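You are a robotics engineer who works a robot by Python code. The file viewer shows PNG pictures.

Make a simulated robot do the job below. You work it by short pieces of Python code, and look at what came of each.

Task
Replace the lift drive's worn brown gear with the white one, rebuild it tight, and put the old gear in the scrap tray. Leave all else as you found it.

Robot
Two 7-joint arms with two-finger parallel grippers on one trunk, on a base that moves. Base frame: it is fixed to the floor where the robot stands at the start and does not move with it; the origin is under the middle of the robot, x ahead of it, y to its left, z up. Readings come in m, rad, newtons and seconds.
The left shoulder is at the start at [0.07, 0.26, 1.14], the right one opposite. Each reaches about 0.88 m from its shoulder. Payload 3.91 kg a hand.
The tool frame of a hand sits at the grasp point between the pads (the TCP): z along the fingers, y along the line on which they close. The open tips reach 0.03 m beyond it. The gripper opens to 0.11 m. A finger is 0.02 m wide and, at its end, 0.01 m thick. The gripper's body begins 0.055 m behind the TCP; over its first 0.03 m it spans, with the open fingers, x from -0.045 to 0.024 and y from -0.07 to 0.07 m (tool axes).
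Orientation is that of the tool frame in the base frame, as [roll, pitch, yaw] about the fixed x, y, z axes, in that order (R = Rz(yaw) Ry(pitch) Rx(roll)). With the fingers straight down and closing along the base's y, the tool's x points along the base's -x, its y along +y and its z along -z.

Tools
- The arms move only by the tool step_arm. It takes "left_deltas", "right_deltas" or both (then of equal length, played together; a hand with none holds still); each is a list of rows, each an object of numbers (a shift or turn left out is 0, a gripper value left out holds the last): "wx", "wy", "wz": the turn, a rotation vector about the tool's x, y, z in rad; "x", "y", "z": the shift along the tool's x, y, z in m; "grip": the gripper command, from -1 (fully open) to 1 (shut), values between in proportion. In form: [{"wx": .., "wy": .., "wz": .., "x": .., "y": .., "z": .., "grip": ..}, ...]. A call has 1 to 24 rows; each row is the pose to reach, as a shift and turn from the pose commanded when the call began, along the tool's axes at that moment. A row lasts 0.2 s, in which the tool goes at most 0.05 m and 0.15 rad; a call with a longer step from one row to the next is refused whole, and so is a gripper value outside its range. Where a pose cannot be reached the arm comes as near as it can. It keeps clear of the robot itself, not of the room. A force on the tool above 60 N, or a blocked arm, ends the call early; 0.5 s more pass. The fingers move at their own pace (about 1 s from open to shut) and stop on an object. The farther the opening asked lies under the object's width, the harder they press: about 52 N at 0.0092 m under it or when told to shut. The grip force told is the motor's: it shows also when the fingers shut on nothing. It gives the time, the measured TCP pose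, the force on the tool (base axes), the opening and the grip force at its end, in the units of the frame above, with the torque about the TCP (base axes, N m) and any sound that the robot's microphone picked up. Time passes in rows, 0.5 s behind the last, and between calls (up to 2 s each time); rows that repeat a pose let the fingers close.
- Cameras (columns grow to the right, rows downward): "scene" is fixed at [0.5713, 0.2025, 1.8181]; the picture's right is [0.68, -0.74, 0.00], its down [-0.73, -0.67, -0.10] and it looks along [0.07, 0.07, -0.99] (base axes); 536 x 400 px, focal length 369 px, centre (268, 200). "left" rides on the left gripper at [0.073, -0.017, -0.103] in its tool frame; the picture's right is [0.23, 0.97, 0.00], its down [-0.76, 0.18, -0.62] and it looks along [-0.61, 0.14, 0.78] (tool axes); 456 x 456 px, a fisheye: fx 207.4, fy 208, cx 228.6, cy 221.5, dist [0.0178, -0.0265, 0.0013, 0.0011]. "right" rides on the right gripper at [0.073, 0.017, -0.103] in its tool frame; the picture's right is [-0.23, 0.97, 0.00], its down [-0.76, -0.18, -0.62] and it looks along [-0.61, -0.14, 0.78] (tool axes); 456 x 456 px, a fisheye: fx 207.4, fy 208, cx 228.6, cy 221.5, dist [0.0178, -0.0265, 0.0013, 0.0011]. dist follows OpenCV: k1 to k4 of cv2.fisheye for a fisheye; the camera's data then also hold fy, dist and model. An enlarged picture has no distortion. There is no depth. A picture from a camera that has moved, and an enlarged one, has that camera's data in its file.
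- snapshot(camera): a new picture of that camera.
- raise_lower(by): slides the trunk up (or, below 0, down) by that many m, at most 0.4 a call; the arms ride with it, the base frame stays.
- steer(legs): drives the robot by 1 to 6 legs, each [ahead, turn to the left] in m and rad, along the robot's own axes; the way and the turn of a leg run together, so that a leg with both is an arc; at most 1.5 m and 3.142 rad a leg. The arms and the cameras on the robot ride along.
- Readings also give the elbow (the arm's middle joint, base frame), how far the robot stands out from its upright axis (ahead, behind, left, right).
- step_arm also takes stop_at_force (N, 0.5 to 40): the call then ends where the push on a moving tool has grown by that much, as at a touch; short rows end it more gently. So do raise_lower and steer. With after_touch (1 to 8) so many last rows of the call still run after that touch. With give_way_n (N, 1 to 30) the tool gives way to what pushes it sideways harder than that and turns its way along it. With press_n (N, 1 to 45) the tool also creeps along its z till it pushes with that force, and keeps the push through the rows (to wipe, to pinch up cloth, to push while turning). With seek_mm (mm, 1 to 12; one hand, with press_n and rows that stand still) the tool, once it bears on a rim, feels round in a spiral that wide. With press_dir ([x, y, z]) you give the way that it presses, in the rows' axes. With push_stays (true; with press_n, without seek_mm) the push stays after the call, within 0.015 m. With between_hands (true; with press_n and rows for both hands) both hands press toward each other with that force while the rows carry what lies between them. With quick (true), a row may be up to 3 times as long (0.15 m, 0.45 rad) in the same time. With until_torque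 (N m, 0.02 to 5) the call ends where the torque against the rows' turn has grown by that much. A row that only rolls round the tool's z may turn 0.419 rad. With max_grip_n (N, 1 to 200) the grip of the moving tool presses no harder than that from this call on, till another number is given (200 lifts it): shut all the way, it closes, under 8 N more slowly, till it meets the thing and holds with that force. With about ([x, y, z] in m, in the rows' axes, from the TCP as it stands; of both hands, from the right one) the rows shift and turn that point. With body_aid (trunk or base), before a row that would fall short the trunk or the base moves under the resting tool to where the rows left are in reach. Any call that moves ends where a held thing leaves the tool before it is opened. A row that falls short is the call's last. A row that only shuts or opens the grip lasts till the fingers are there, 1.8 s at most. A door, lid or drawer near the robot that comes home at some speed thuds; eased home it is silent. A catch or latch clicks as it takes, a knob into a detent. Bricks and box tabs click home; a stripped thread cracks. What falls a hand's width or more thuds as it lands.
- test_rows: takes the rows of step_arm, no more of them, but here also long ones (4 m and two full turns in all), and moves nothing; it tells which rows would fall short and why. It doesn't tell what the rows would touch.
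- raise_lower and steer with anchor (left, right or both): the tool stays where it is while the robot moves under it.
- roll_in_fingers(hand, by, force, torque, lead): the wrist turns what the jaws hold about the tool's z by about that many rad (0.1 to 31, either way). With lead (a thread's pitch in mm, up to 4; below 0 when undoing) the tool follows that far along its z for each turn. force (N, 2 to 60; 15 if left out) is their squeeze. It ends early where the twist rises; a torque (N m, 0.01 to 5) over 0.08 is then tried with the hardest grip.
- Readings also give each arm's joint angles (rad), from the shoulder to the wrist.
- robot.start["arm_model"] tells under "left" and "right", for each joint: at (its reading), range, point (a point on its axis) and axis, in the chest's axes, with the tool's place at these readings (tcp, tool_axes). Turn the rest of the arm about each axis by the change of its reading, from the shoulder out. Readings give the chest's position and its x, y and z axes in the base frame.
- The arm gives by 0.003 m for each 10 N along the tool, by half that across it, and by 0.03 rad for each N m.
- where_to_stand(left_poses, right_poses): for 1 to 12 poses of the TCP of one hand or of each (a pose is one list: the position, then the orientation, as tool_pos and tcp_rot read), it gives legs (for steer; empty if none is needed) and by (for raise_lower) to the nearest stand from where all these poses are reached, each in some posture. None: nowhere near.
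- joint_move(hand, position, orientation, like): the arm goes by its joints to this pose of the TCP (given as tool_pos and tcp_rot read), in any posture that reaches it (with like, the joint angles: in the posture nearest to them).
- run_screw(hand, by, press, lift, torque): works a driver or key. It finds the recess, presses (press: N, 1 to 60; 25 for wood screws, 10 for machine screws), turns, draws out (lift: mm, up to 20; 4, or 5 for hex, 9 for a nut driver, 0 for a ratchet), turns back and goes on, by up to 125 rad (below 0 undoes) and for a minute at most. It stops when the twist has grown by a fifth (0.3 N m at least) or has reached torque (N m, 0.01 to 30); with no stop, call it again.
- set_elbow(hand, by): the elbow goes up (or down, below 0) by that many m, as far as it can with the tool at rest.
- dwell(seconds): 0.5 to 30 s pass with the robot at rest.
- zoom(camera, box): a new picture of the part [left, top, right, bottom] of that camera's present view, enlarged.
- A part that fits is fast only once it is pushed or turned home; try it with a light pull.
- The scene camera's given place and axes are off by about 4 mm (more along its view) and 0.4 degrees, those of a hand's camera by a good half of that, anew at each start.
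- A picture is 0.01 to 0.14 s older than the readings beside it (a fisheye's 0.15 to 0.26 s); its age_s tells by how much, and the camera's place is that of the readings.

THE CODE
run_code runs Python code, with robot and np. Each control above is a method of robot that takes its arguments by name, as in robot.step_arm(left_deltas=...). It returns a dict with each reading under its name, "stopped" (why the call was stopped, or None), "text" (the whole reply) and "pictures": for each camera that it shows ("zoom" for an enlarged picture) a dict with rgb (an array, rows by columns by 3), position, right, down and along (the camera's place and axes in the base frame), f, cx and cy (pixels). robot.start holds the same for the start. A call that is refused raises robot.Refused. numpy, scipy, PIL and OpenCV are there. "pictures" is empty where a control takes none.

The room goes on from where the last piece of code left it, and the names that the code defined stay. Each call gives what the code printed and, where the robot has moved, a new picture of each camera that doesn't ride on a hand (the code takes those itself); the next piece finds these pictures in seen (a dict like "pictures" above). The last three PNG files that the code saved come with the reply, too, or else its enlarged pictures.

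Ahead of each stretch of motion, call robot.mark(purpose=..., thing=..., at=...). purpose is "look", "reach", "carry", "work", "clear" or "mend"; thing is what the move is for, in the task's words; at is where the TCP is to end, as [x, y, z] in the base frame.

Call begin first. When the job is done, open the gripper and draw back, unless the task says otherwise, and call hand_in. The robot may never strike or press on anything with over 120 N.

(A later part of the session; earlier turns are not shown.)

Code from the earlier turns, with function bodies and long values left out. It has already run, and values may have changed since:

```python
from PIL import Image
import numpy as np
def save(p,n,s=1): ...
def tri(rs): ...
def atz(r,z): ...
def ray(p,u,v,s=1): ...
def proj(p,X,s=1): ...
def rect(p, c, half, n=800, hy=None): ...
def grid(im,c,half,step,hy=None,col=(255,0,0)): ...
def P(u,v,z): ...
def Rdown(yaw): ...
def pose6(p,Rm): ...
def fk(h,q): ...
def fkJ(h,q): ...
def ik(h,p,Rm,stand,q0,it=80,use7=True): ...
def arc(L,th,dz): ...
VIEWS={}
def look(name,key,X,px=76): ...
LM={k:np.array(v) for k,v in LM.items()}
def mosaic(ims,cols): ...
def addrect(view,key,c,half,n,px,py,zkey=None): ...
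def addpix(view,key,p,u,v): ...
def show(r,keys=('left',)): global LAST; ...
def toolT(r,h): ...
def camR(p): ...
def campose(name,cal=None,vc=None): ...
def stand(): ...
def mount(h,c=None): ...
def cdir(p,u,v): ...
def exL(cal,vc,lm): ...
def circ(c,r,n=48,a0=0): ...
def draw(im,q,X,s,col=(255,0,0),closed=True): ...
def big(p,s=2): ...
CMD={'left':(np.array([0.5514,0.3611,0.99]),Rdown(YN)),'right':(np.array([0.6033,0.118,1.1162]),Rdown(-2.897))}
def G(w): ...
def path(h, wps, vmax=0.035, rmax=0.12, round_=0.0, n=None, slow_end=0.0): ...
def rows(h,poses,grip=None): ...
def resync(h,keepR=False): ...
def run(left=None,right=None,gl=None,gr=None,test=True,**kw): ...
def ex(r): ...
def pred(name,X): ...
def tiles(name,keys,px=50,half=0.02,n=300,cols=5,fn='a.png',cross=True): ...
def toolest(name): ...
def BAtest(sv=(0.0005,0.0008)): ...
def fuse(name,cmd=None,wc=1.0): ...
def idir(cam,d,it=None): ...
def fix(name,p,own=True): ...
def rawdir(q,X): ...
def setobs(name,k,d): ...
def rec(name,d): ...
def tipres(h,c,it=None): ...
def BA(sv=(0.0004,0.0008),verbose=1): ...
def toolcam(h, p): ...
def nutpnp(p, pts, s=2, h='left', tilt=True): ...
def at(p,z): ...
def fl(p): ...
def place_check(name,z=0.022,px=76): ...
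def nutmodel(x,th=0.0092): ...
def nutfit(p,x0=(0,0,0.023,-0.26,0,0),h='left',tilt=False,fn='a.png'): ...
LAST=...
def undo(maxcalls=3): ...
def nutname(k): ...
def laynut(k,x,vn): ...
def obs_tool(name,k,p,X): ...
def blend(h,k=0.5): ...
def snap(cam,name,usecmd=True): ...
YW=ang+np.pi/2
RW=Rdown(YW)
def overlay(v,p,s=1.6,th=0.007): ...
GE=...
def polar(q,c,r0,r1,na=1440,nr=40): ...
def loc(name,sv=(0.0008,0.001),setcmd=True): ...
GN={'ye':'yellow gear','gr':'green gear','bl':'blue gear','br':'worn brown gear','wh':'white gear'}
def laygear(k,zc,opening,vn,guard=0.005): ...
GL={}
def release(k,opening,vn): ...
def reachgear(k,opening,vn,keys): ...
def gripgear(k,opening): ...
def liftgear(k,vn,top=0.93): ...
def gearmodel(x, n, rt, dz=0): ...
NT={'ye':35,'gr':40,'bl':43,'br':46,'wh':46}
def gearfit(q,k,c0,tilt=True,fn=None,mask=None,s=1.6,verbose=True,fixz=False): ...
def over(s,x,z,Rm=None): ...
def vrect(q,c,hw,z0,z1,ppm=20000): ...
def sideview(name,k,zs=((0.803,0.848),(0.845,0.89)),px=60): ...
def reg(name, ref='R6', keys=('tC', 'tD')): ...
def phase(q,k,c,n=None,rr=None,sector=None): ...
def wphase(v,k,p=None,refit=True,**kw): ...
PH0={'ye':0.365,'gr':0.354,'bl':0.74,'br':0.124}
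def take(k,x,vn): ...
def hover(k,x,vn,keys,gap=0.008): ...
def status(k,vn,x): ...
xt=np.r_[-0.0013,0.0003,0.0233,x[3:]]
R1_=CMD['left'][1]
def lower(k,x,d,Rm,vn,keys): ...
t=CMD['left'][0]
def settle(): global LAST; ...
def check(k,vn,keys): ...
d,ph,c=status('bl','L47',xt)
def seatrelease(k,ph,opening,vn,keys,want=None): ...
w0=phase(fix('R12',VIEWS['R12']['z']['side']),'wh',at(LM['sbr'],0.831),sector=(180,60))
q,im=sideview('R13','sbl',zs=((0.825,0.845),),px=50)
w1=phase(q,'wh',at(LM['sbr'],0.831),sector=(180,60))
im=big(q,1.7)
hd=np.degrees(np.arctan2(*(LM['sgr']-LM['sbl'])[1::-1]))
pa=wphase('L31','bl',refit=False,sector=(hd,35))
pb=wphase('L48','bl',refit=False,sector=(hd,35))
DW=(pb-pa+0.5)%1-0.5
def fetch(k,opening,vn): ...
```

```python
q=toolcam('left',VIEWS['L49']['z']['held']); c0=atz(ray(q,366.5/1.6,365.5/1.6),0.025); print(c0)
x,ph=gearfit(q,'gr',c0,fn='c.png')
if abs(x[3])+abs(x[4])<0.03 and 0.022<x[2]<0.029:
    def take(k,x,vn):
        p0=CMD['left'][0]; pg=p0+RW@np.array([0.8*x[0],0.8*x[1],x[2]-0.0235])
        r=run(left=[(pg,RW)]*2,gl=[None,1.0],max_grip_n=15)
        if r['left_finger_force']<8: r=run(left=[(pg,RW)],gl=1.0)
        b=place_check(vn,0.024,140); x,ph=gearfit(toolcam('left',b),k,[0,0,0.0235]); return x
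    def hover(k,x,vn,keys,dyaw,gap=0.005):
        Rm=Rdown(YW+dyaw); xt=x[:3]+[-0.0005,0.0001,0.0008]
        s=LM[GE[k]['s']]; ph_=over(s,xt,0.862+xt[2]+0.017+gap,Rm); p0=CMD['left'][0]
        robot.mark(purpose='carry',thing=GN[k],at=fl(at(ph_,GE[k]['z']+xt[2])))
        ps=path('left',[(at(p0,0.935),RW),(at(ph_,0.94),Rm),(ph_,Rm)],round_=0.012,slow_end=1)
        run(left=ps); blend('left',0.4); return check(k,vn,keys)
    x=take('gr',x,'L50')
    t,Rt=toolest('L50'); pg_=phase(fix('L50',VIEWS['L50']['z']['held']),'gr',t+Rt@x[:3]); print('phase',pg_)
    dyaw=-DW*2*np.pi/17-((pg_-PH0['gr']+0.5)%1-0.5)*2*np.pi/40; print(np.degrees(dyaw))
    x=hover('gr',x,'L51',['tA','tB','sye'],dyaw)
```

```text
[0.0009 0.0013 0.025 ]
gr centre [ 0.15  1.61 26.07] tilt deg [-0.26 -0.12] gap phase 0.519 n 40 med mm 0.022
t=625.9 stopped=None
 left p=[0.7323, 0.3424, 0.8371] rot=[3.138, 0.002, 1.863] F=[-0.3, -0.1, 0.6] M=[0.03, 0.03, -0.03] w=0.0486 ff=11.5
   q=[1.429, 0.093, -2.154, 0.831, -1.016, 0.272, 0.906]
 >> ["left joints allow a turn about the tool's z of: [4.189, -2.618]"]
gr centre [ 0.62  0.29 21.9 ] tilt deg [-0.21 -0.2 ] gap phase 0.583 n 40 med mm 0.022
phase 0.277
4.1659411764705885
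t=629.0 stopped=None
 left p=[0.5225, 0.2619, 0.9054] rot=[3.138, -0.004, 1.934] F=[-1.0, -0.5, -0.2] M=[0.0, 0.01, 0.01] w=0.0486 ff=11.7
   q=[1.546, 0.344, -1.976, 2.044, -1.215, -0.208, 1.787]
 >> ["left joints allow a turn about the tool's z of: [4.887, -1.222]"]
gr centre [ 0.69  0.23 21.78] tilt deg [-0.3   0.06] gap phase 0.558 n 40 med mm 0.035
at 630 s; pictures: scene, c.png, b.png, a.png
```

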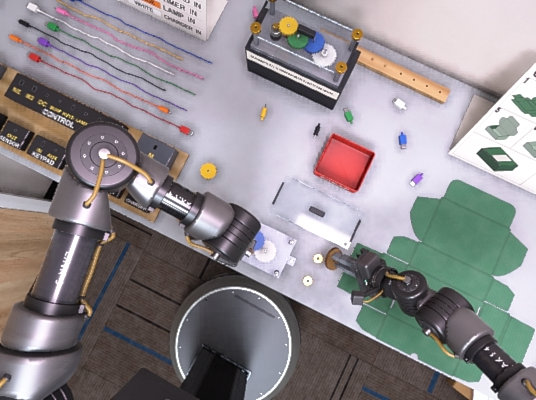

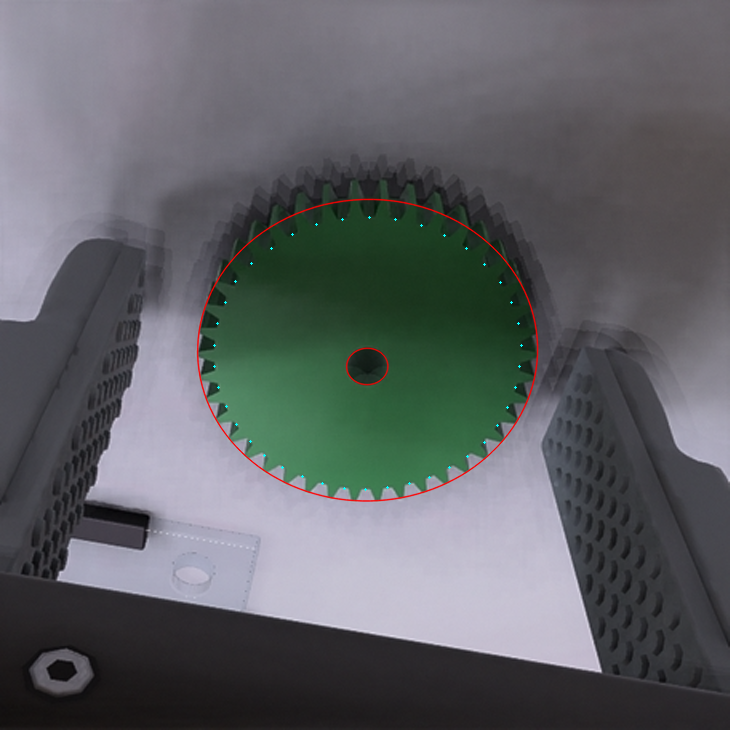

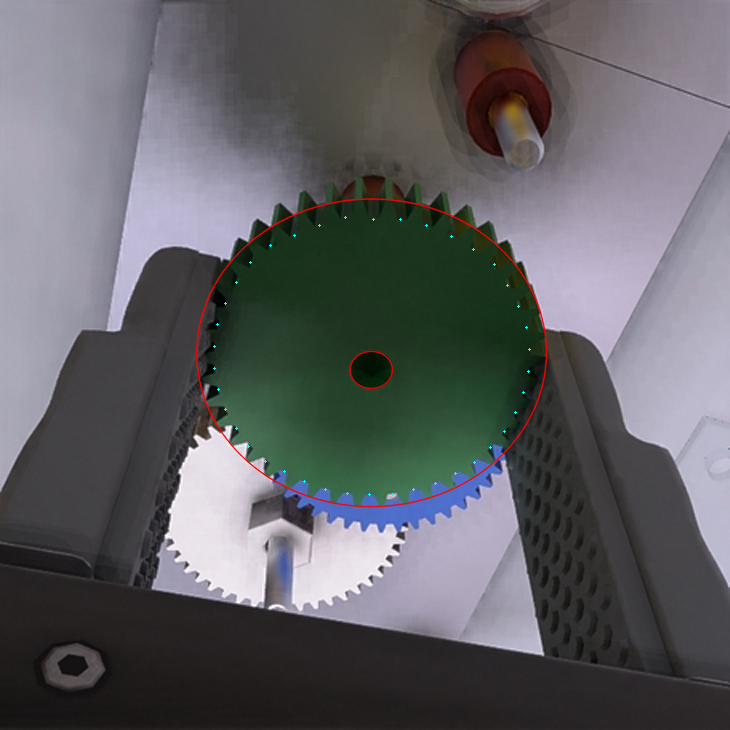

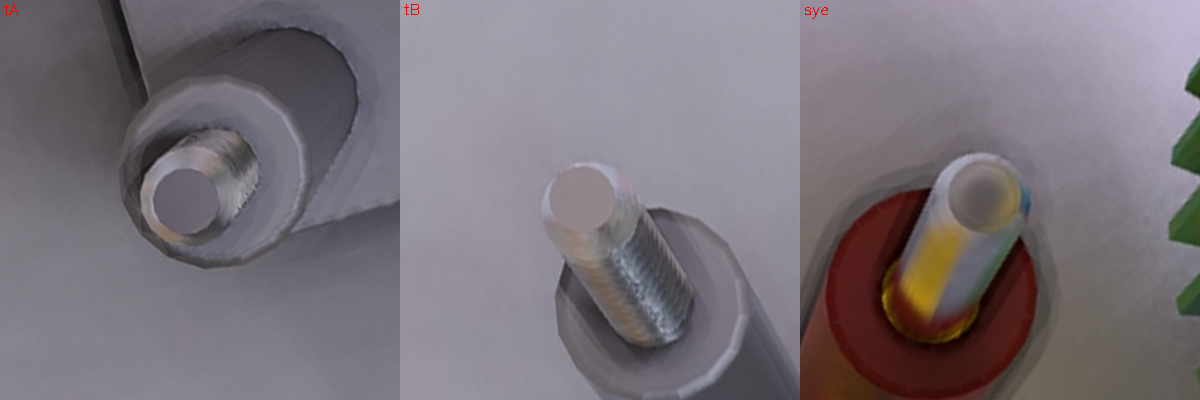

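```python
rec('L51',{'tA':(186,201),'tB':(581,198),'sye':(985,196)})
xt=np.r_[x[:3]+[-0.0003,0.0001,0.0005],x[3:]]; R1_=CMD['left'][1]
d,ph,c=status('gr','L51',xt); t=CMD['left'][0]; CMD['left']=(t,R1_)
if np.hypot(d[0],d[1])<0.0011:
    r,x=lower('gr',xt,d,R1_,'L52',['tA','tB','sye','sgr']); print(LAST['left_mean force'])
```

```text
loc [0.523  0.2608 0.905 ] [ 3.1372 -0.0047  1.9356] res mm [0.09 0.09 0.08] | cmd [0.5238 0.2611 0.9062]
bore mouth - shaft tip (u,v,z) mm [-1.27  1.15  3.34] axis [ 0.007   0.0089 -0.9999] phase 0.744 want 0.354
at 630 s; pictures: none, as the robot has not moved
```

```python
p1=t-0.7*np.array([d[0],d[1],0])+[0,0,-0.0015]
r=run(left=[(p1,R1_)]); x=check('gr','L51b',['tA','tB','sye'])
```

```text
t=630.1 stopped=None
 left p=[0.5242, 0.2579, 0.9044] rot=[3.138, -0.004, 1.934] F=[-0.1, -0.4, 0.2] M=[0.02, 0.03, -0.01] w=0.0486 ff=11.4
   q=[1.543, 0.339, -1.976, 2.035, -1.213, -0.208, 1.784]
 >> ["left joints allow a turn about the tool's z of: [4.887, -1.222]"]
gr centre [ 0.65  0.22 21.83] tilt deg [-0.38  0.04] gap phase 0.56 n 39 med mm 0.034
at 631 s; pictures: scene, b.png, a.png
```

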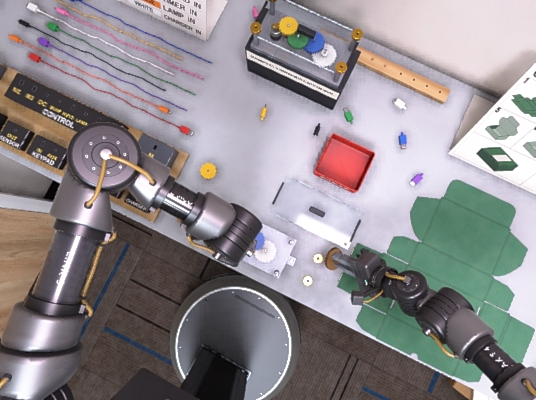

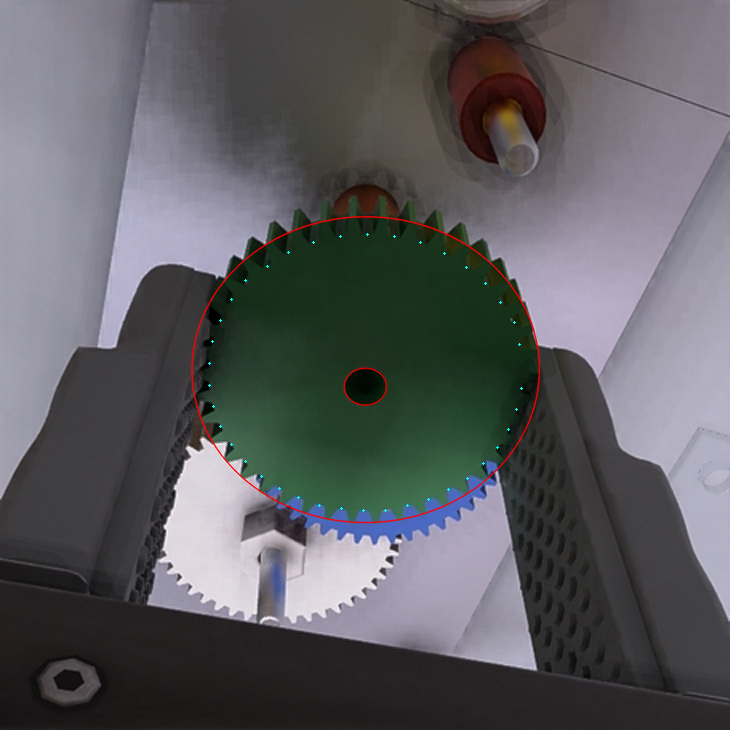

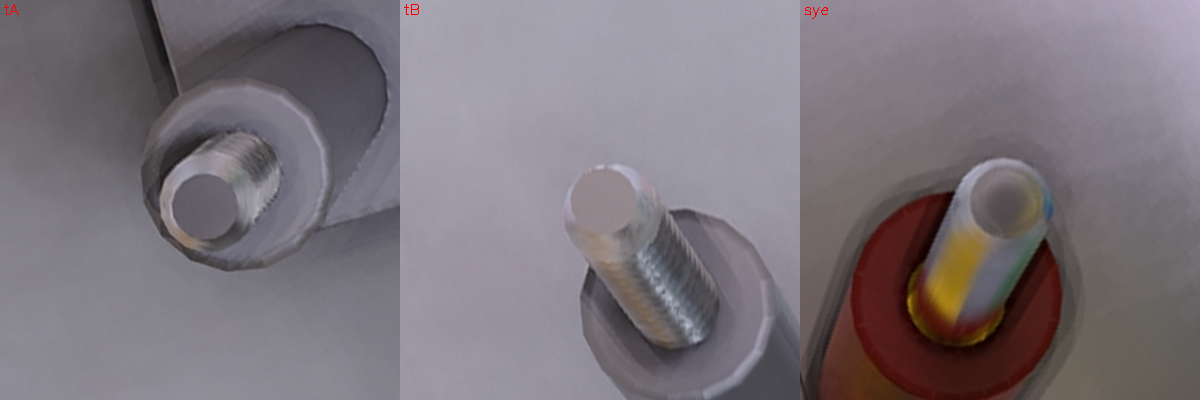

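```python
rec('L51b',{'tA':(205,206),'tB':(603,200),'sye':(1007,201)})
d,ph,c=status('gr','L51b',xt); t=CMD['left'][0]; CMD['left']=(t,R1_)
if np.hypot(d[0],d[1])<0.0011:
    r,x=lower('gr',xt,d*0.4,R1_,'L52',['tA','tB','sye','sgr']); print(LAST['left_mean force'])
```

```text
loc [0.5244 0.259  0.9036] [ 3.1374 -0.0042  1.9339] res mm [0.04 0.01 0.03] | cmd [0.5241 0.2603 0.9035]
bore mouth - shaft tip (u,v,z) mm [-0.47 -0.99  1.94] axis [ 0.0069  0.0083 -0.9999] phase 0.735 want 0.354
t=634.3 stopped=stopped in row 15 (left hand): the force on the tool changed by as much as was asked; the commanded pose now lies on the row's line, as far along as the tool got
 left p=[0.5255, 0.2592, 0.8717] rot=[3.138, -0.004, 1.934] F=[-0.3, -1.5, 1.0] M=[-0.01, 0.01, 0.04] w=0.0486 ff=11.4
   q=[1.473, 0.333, -1.998, 1.967, -1.182, -0.262, 1.723]
 >> ["left joints allow a turn about the tool's z of: [4.712, -1.222]", "stopped in row 15 (left hand): the force on the tool changed by as much as was asked; the commanded pose now lies on the row's line, as far along as the tool got"]
seat at 0.871478728782844
gr centre [ 0.65  0.26 21.85] tilt deg [-0.23 -0.23] gap phase 0.574 n 40 med mm 0.025
[-0.31, -0.65, 0.93]
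at 635 s; pictures: scene, b.png, a.png
```

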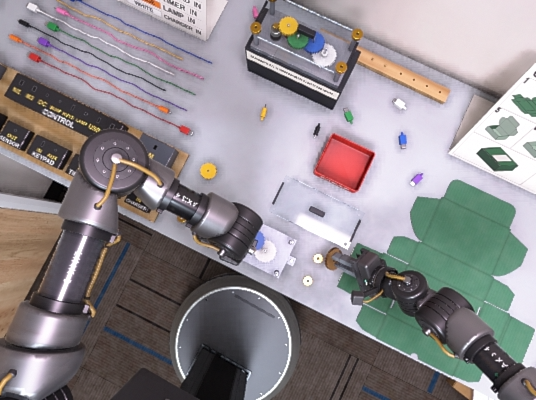

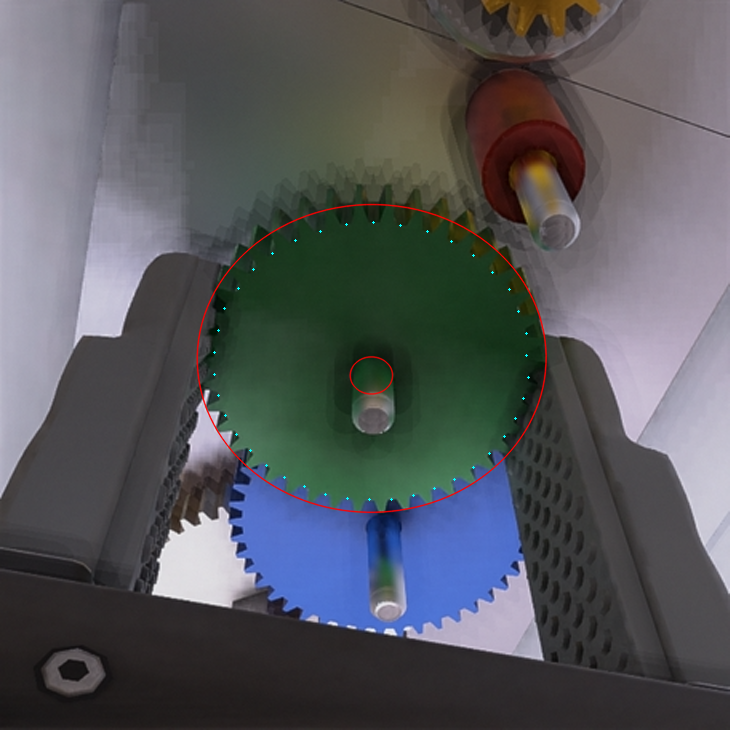

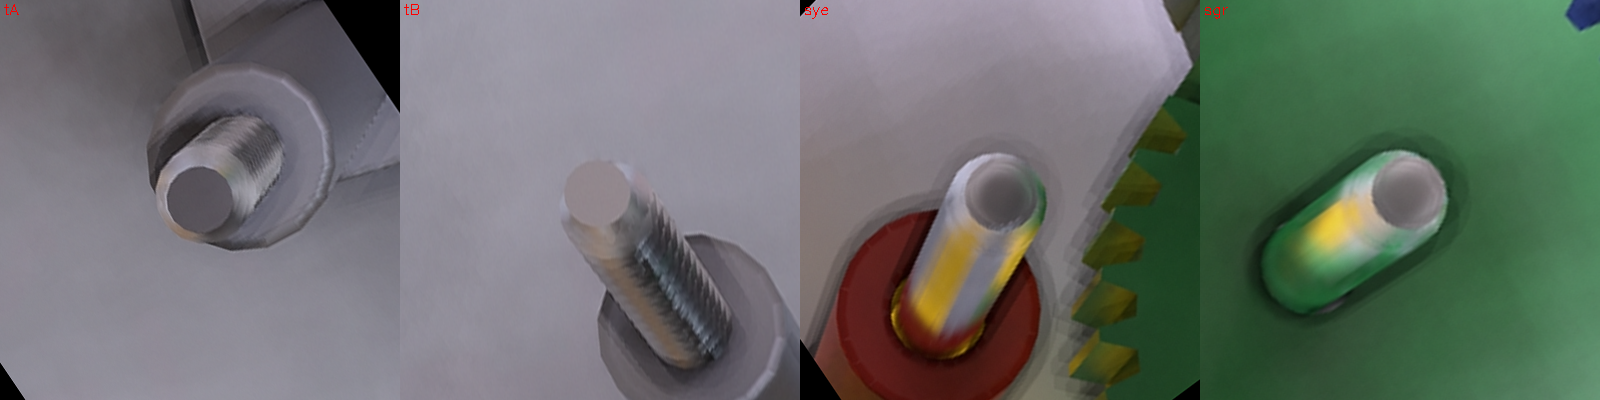

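```python
rec('L52',{'tA':(199,199),'tB':(597,193),'sye':(1001,193)}); d,ph,c=status('gr','L52',xt); print('top',c)
x=seatrelease('gr',ph,0.066,'L53',['tA','tB','sye','sgr'])
mp=np.array([0.509,0.3145,0.862]); 
ims=[]
for v,p in (('L23',VIEWS['L23']['z']['held']),('L25',VIEWS['L25']['z']['held']),('L53',look('L53','motor',mp,60))): ims.append(grid(rect(fix(v,p),mp,0.016,480),mp,0.016,0.005))
Image.fromarray(mosaic(ims,3)).save('c.png')
```

```text
loc [0.5251 0.2593 0.8709] [ 3.1396 -0.0055  1.9349] res mm [0.04 0.02 0.06] | cmd [0.5255 0.2592 0.8717]
bore mouth - shaft tip (u,v,z) mm [  0.17  -0.85 -30.68] axis [ 0.0044  0.0087 -1.    ] phase 0.738 want 0.354
top [0.5253 0.2599 0.8487]
turn -3.456
t=636.0 stopped=None
 left p=[0.526, 0.2593, 0.8715] rot=[3.138, 0.001, 1.877] F=[-1.1, -1.0, 0.0] M=[-0.03, -0.03, 0.0] w=0.0665 ff=0.1
   q=[1.473, 0.335, -2.0, 1.967, -1.175, -0.264, 1.662]
 >> ['left_mean force: [-0.02, -0.21, 0.02]', "left joints allow a turn about the tool's z of: [4.712, -1.396]"]
gr centre [ 0.9   0.28 21.75] tilt deg [ 0.02 -0.35] gap phase 0.585 n 40 med mm 0.019
at 637 s; pictures: scene, b.png, a.png, c.png
```

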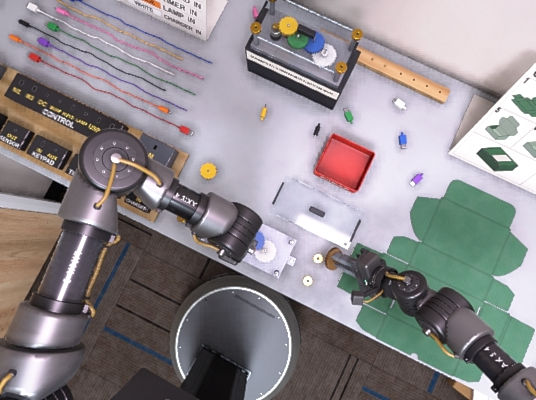

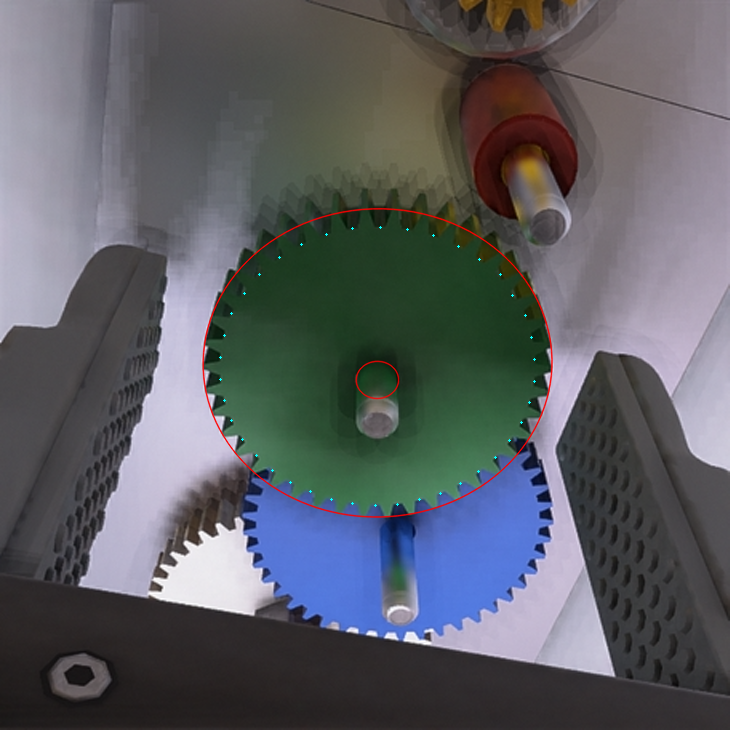

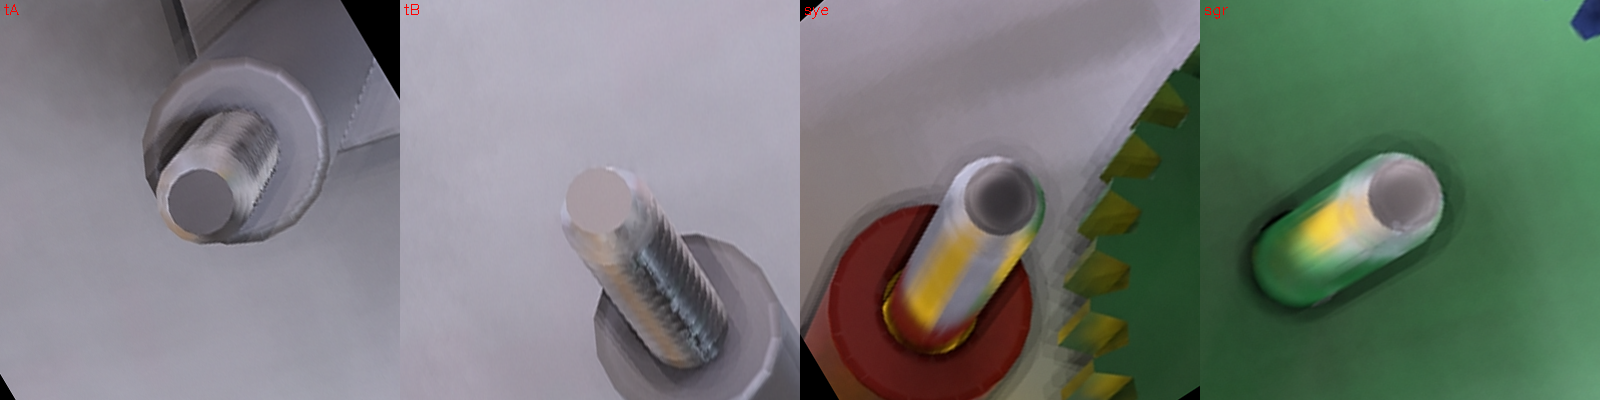

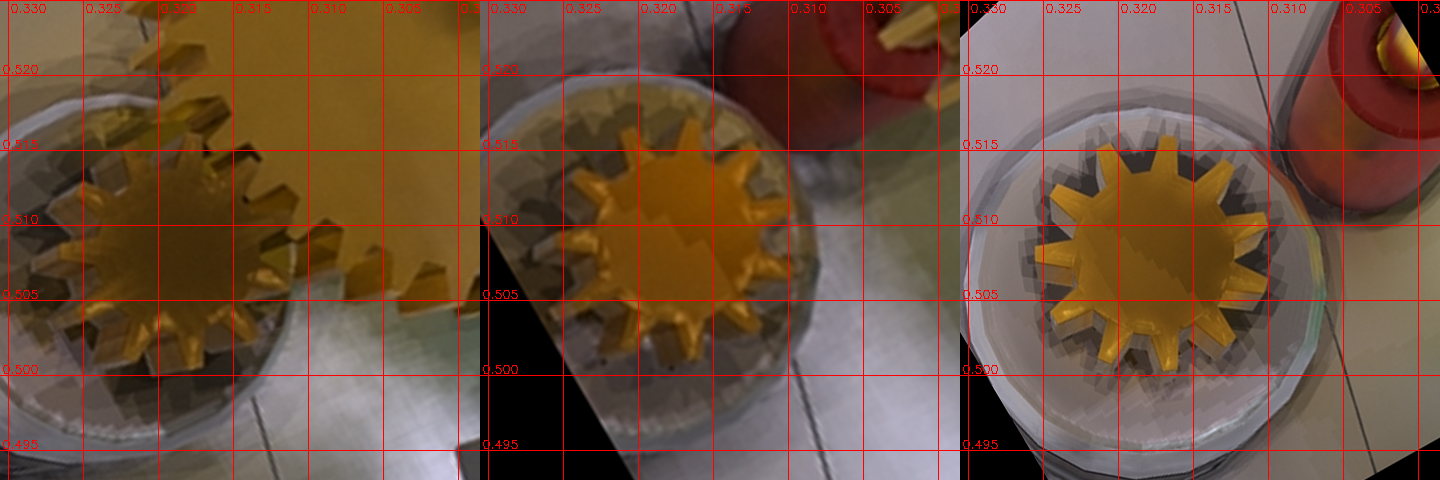

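```python
rec('L53',{'tA':(200,202),'tB':(599,200),'sye':(1001,198)}); loc('L53')
hd=np.degrees(np.arctan2(*(LM['sye']-LM['sgr'])[1::-1]))
pa=wphase('L27','gr',refit=False,sector=(hd+30,40)); pb=wphase('L53','gr',refit=False,sector=(hd+30,40)); print(hd,pa,pb,wphase('L27','gr'),wphase('L53','gr'))
x=fetch('ye',0.062,'L54')
```

```text
loc [0.5255 0.2594 0.8708] [3.1367 0.0002 1.8766] res mm [0.03 0.05 0.08] | cmd [0.5251 0.2593 0.8709]
84.70445322495866 0.372 0.3 0.354 0.366
t=639.5 stopped=None
 left p=[0.6011, 0.4557, 0.8399] rot=[-3.135, -0.002, 1.858] F=[0.1, 0.1, 0.2] M=[-0.03, -0.01, 0.02] w=0.0620 ff=0.1
   q=[1.47, 0.6, -2.075, 1.471, -1.011, -0.026, 0.927]
 >> ["left joints allow a turn about the tool's z of: [4.014, -2.269]"]
ye centre [ 2.51 -2.66 18.41] tilt deg [-0.58  0.91] gap phase 0.015 n 26 med mm 0.072
at 640 s; pictures: scene, a.png
```

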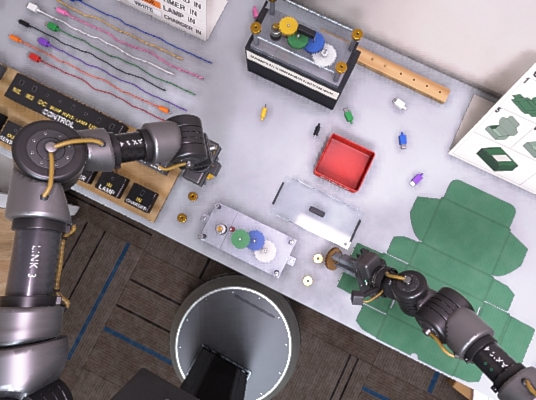

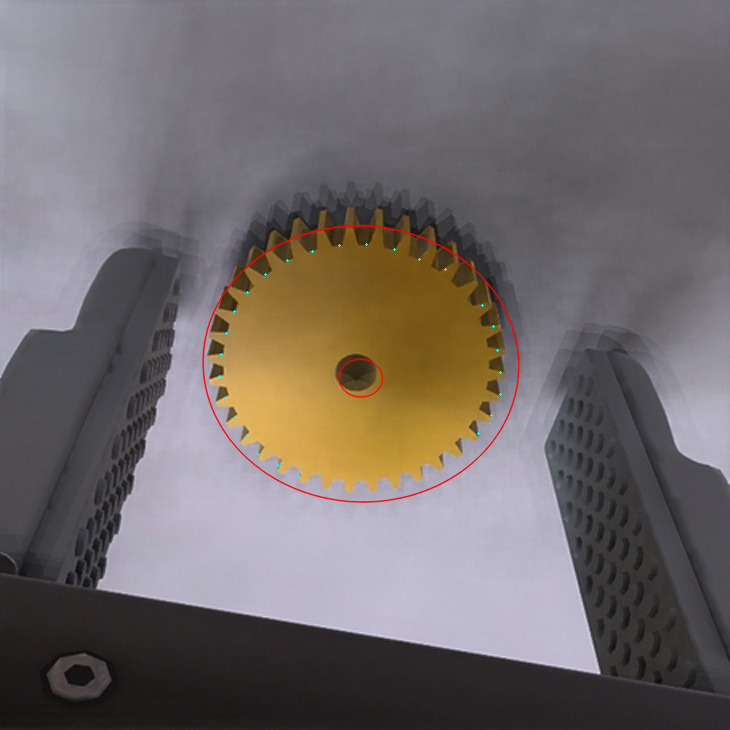

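```python
q=toolcam('left',VIEWS['L54']['z']['held']); c0=atz(ray(q,356/1.6,372/1.6),0.025); print(c0)
x,ph=gearfit(q,'ye',c0,fn='c.png')
if abs(x[3])+abs(x[4])<0.03 and 0.022<x[2]<0.029:
    x[2]-=0.001; x=take('ye',x,'L55')
    t,Rt=toolest('L55'); pg_=phase(fix('L55',VIEWS['L55']['z']['held']),'ye',t+Rt@x[:3]); print('phase',pg_)
    dyaw=-((pg_-PH0['ye']+0.5)%1-0.5)*2*np.pi/35; print(np.degrees(dyaw))
    x=hover('ye',x,'L56',['tA','tB'],dyaw,gap=0.005)
```

```text
[-0.0003 -0.0028  0.025 ]
ye centre [-0.9  -2.65 25.87] tilt deg [-0.53 -0.04] gap phase 0.033 n 35 med mm 0.022
t=641.6 stopped=None
 left p=[0.5992, 0.4539, 0.8377] rot=[3.14, 0.001, 1.858] F=[-0.2, 0.1, 1.0] M=[-0.01, -0.02, 0.01] w=0.0423 ff=13.7
   q=[1.466, 0.611, -2.072, 1.492, -1.002, -0.045, 0.932]
 >> ["left joints allow a turn about the tool's z of: [4.014, -2.269]"]
ye centre [-0.05  0.18 23.  ] tilt deg [0.05 0.14] gap phase 0.013 n 35 med mm 0.02
phase 0.318
0.48342857142857126
t=644.3 stopped=None
 left p=[0.5286, 0.2978, 0.9093] rot=[-3.139, 0.005, 1.865] F=[0.7, 0.6, -0.3] M=[0.0, 0.04, 0.0] w=0.0423 ff=13.4
   q=[1.562, 0.449, -1.974, 2.035, -1.201, -0.183, 1.604]
 >> ["left joints allow a turn about the tool's z of: [4.712, -1.396]"]
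ye centre [-0.11  0.16 23.04] tilt deg [-0.18  0.02] gap phase 0.011 n 34 med mm 0.043
at 645 s; pictures: scene, c.png, b.png, a.png
```

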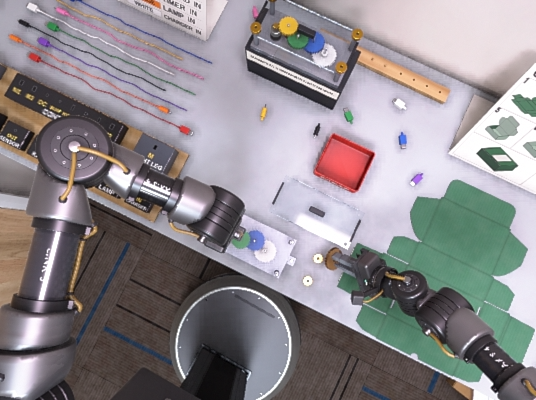

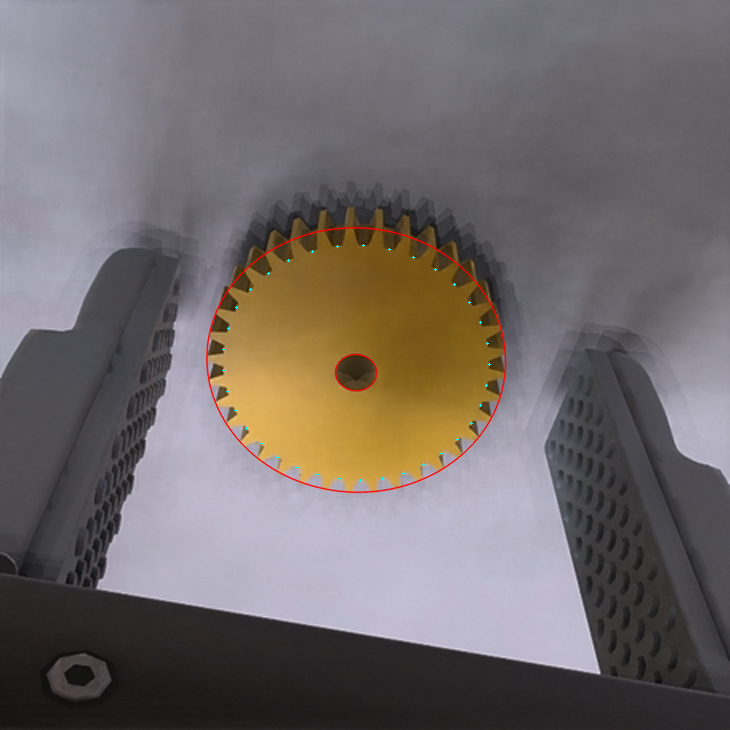

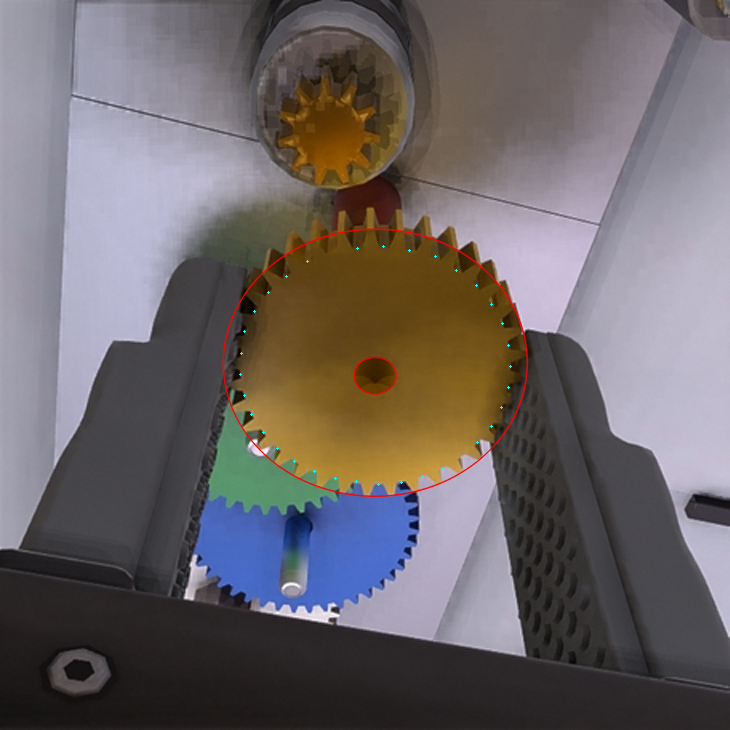

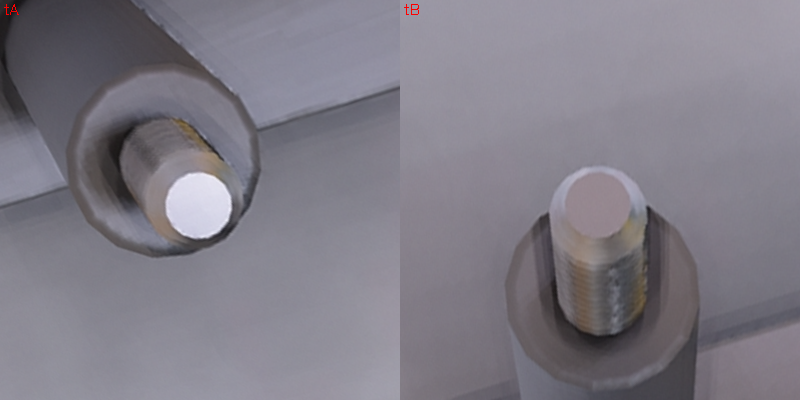

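```python
rec('L56',{'tA':(199,205),'tB':(597,205)})
xt=np.r_[x[:3]+[-0.0003,0.0001,0.0005],x[3:]]; R1_=CMD['left'][1]
d,ph,c=status('ye','L56',xt); t=CMD['left'][0]; CMD['left']=(t,R1_)
if np.hypot(d[0],d[1])<0.0009:
    r,x=lower('ye',xt,d*0.4,R1_,'L57',['tA','tB','sye']); print(LAST['left_mean force'])
else:
    p1=t-0.55*np.array([d[0],d[1],0])+[0,0,-(d[2]-0.0025)]
    r=run(left=[(t+(p1-t)*0.6,R1_),(p1,R1_)]); x=check('ye','L56b',['tA','tB'])
```

```text
loc [0.5288 0.2975 0.9089] [3.1411 0.0053 1.8669] res mm [0.04 0.05] | cmd [0.5281 0.2968 0.9084]
bore mouth - shaft tip (u,v,z) mm [1.51 0.91 6.07] axis [ 0.005  -0.0037 -1.    ] phase 0.382 want 0.365
t=645.5 stopped=None
 left p=[0.5272, 0.2961, 0.9063] rot=[-3.14, 0.005, 1.865] F=[0.1, -0.1, 0.7] M=[-0.01, 0.0, -0.01] w=0.0423 ff=13.8
   q=[1.553, 0.445, -1.976, 2.033, -1.199, -0.194, 1.604]
 >> ["left joints allow a turn about the tool's z of: [4.712, -1.396]"]
ye centre [-0.11  0.19 23.06] tilt deg [ 0.21 -0.13] gap phase 0.016 n 35 med mm 0.033
at 646 s; pictures: scene, b.png, a.png
```

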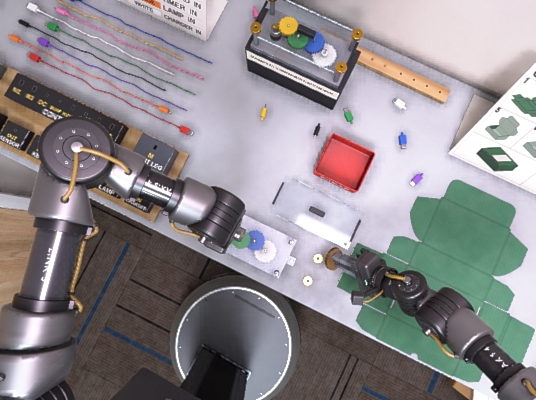

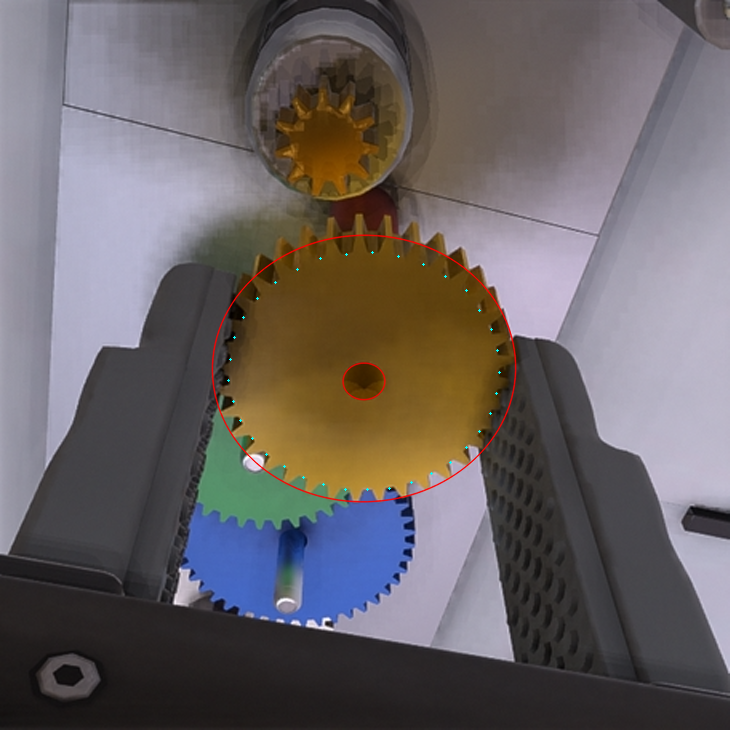

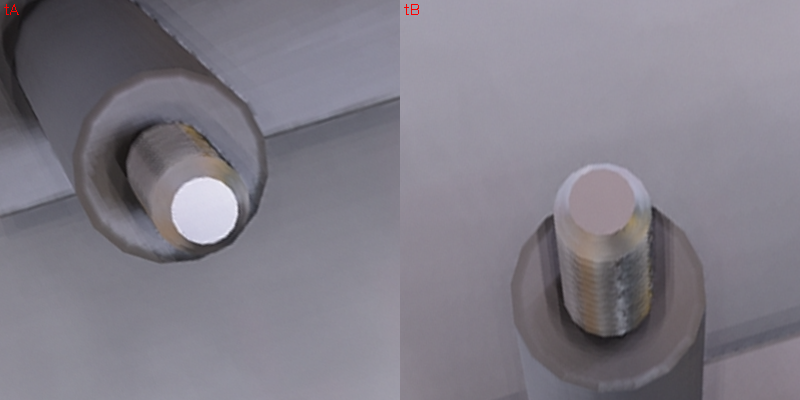

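```python
rec('L56b',{'tA':(205,211),'tB':(601,202)})
d,ph,c=status('ye','L56b',xt); t=CMD['left'][0]; CMD['left']=(t,R1_)
if np.hypot(d[0],d[1])<0.0011:
    r,x=lower('ye',xt,d*0.4,R1_,'L57',['tA','tB','sye']); print(LAST['left_mean force'])
```

```text
loc [0.5279 0.2964 0.9051] [-3.1394  0.004   1.8665] res mm [0.05 0.04] | cmd [0.5282 0.2968 0.9054]
bore mouth - shaft tip (u,v,z) mm [0.17 0.09 2.28] axis [ 0.0021 -0.0033 -1.    ] phase 0.38 want 0.365
t=649.0 stopped=stopped in row 12 (left hand): the force on the tool changed by as much as was asked; the commanded pose now lies on the row's line, as far along as the tool got
 left p=[0.5274, 0.2952, 0.8833] rot=[-3.139, 0.005, 1.865] F=[0.5, -0.1, -0.3] M=[-0.02, 0.01, -0.01] w=0.0423 ff=14.0
   q=[1.501, 0.438, -1.988, 1.988, -1.176, -0.234, 1.567]
 >> ["left joints allow a turn about the tool's z of: [4.712, -1.396]", "stopped in row 12 (left hand): the force on the tool changed by as much as was asked; the commanded pose now lies on the row's line, as far along as the tool got"]
seat at 0.8818385358921186
ye centre [-0.17  0.19 22.86] tilt deg [-0.1   0.62] gap phase 0.015 n 35 med mm 0.022
[0.07, -0.39, 0.2]
at 650 s; pictures: scene, b.png, a.png
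```

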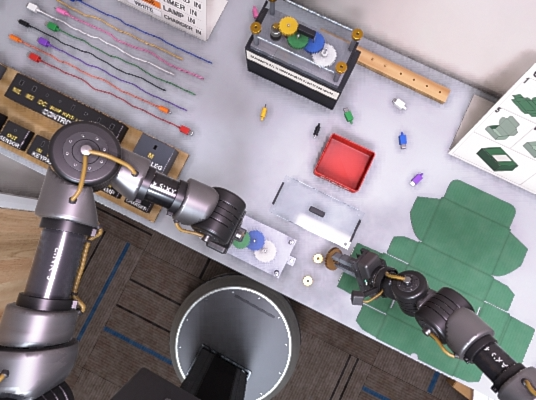

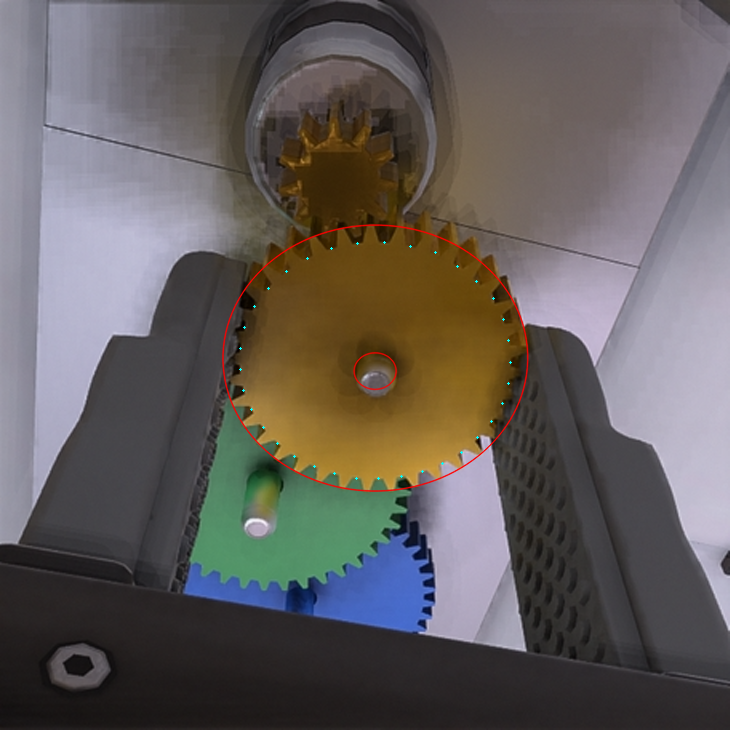

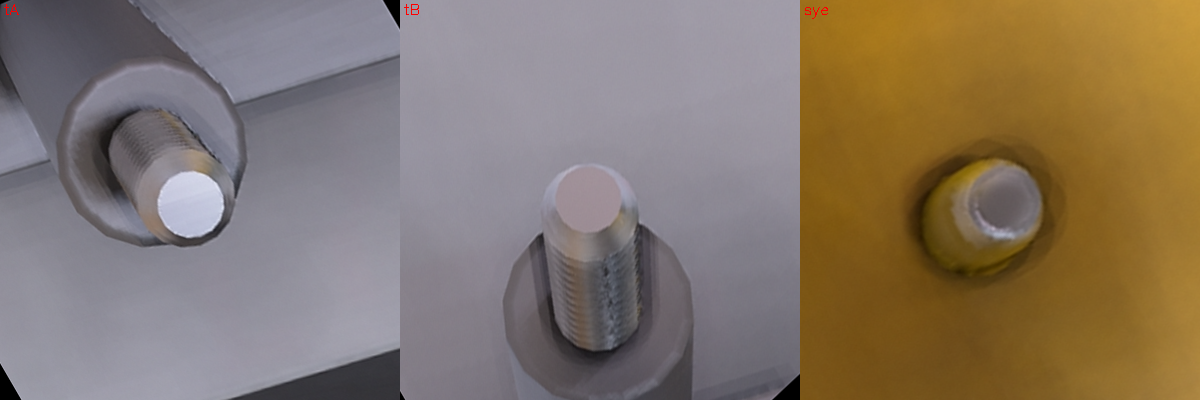

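```python
rec('L57',{'tA':(191,205),'tB':(588,199)}); d,ph,c=status('ye','L57',xt); print('top',c); CMD['left']=(CMD['left'][0],R1_)
robot.mark(purpose='clear',thing='yellow gear',at=fl(CMD['left'][0]))
r=run(left=[CMD['left']],gl=G(0.062)); x=check('ye','L58',['tA','tB','sye'])
Image.fromarray(mosaic([big(VIEWS['L23']['z']['held'],1.7),big(look('L58','cmp',CMD['left'][0]+RW@[0,0,0.024],130),1.7)],2)).save('b.png')
snap('right','R14'); save(look('R14','side',at(LM['sbl'],0.838),62),'c.png',2)
```

```text
loc [0.5276 0.2953 0.8817] [3.1415 0.0041 1.8671] res mm [0.02 0.04] | cmd [0.5274 0.2952 0.8833]
bore mouth - shaft tip (u,v,z) mm [ -0.31  -0.88 -21.13] axis [ 0.0042 -0.0027 -1.    ] phase 0.379 want 0.365
top [0.528  0.2949 0.8582]
t=650.4 stopped=None
 left p=[0.5279, 0.2963, 0.8823] rot=[-3.139, 0.005, 1.867] F=[-0.7, -0.1, 0.3] M=[-0.03, 0.01, 0.01] w=0.0621 ff=0.0
   q=[1.501, 0.442, -1.99, 1.99, -1.176, -0.234, 1.566]
 >> ['left_mean force: [-0.15, -0.14, 0.03]', "left joints allow a turn about the tool's z of: [4.712, -1.396]"]
ye centre [-0.15  0.02 22.79] tilt deg [-0.37  0.05] gap phase 0.021 n 35 med mm 0.021
at 651 s; pictures: scene, a.png, b.png, c.png
```

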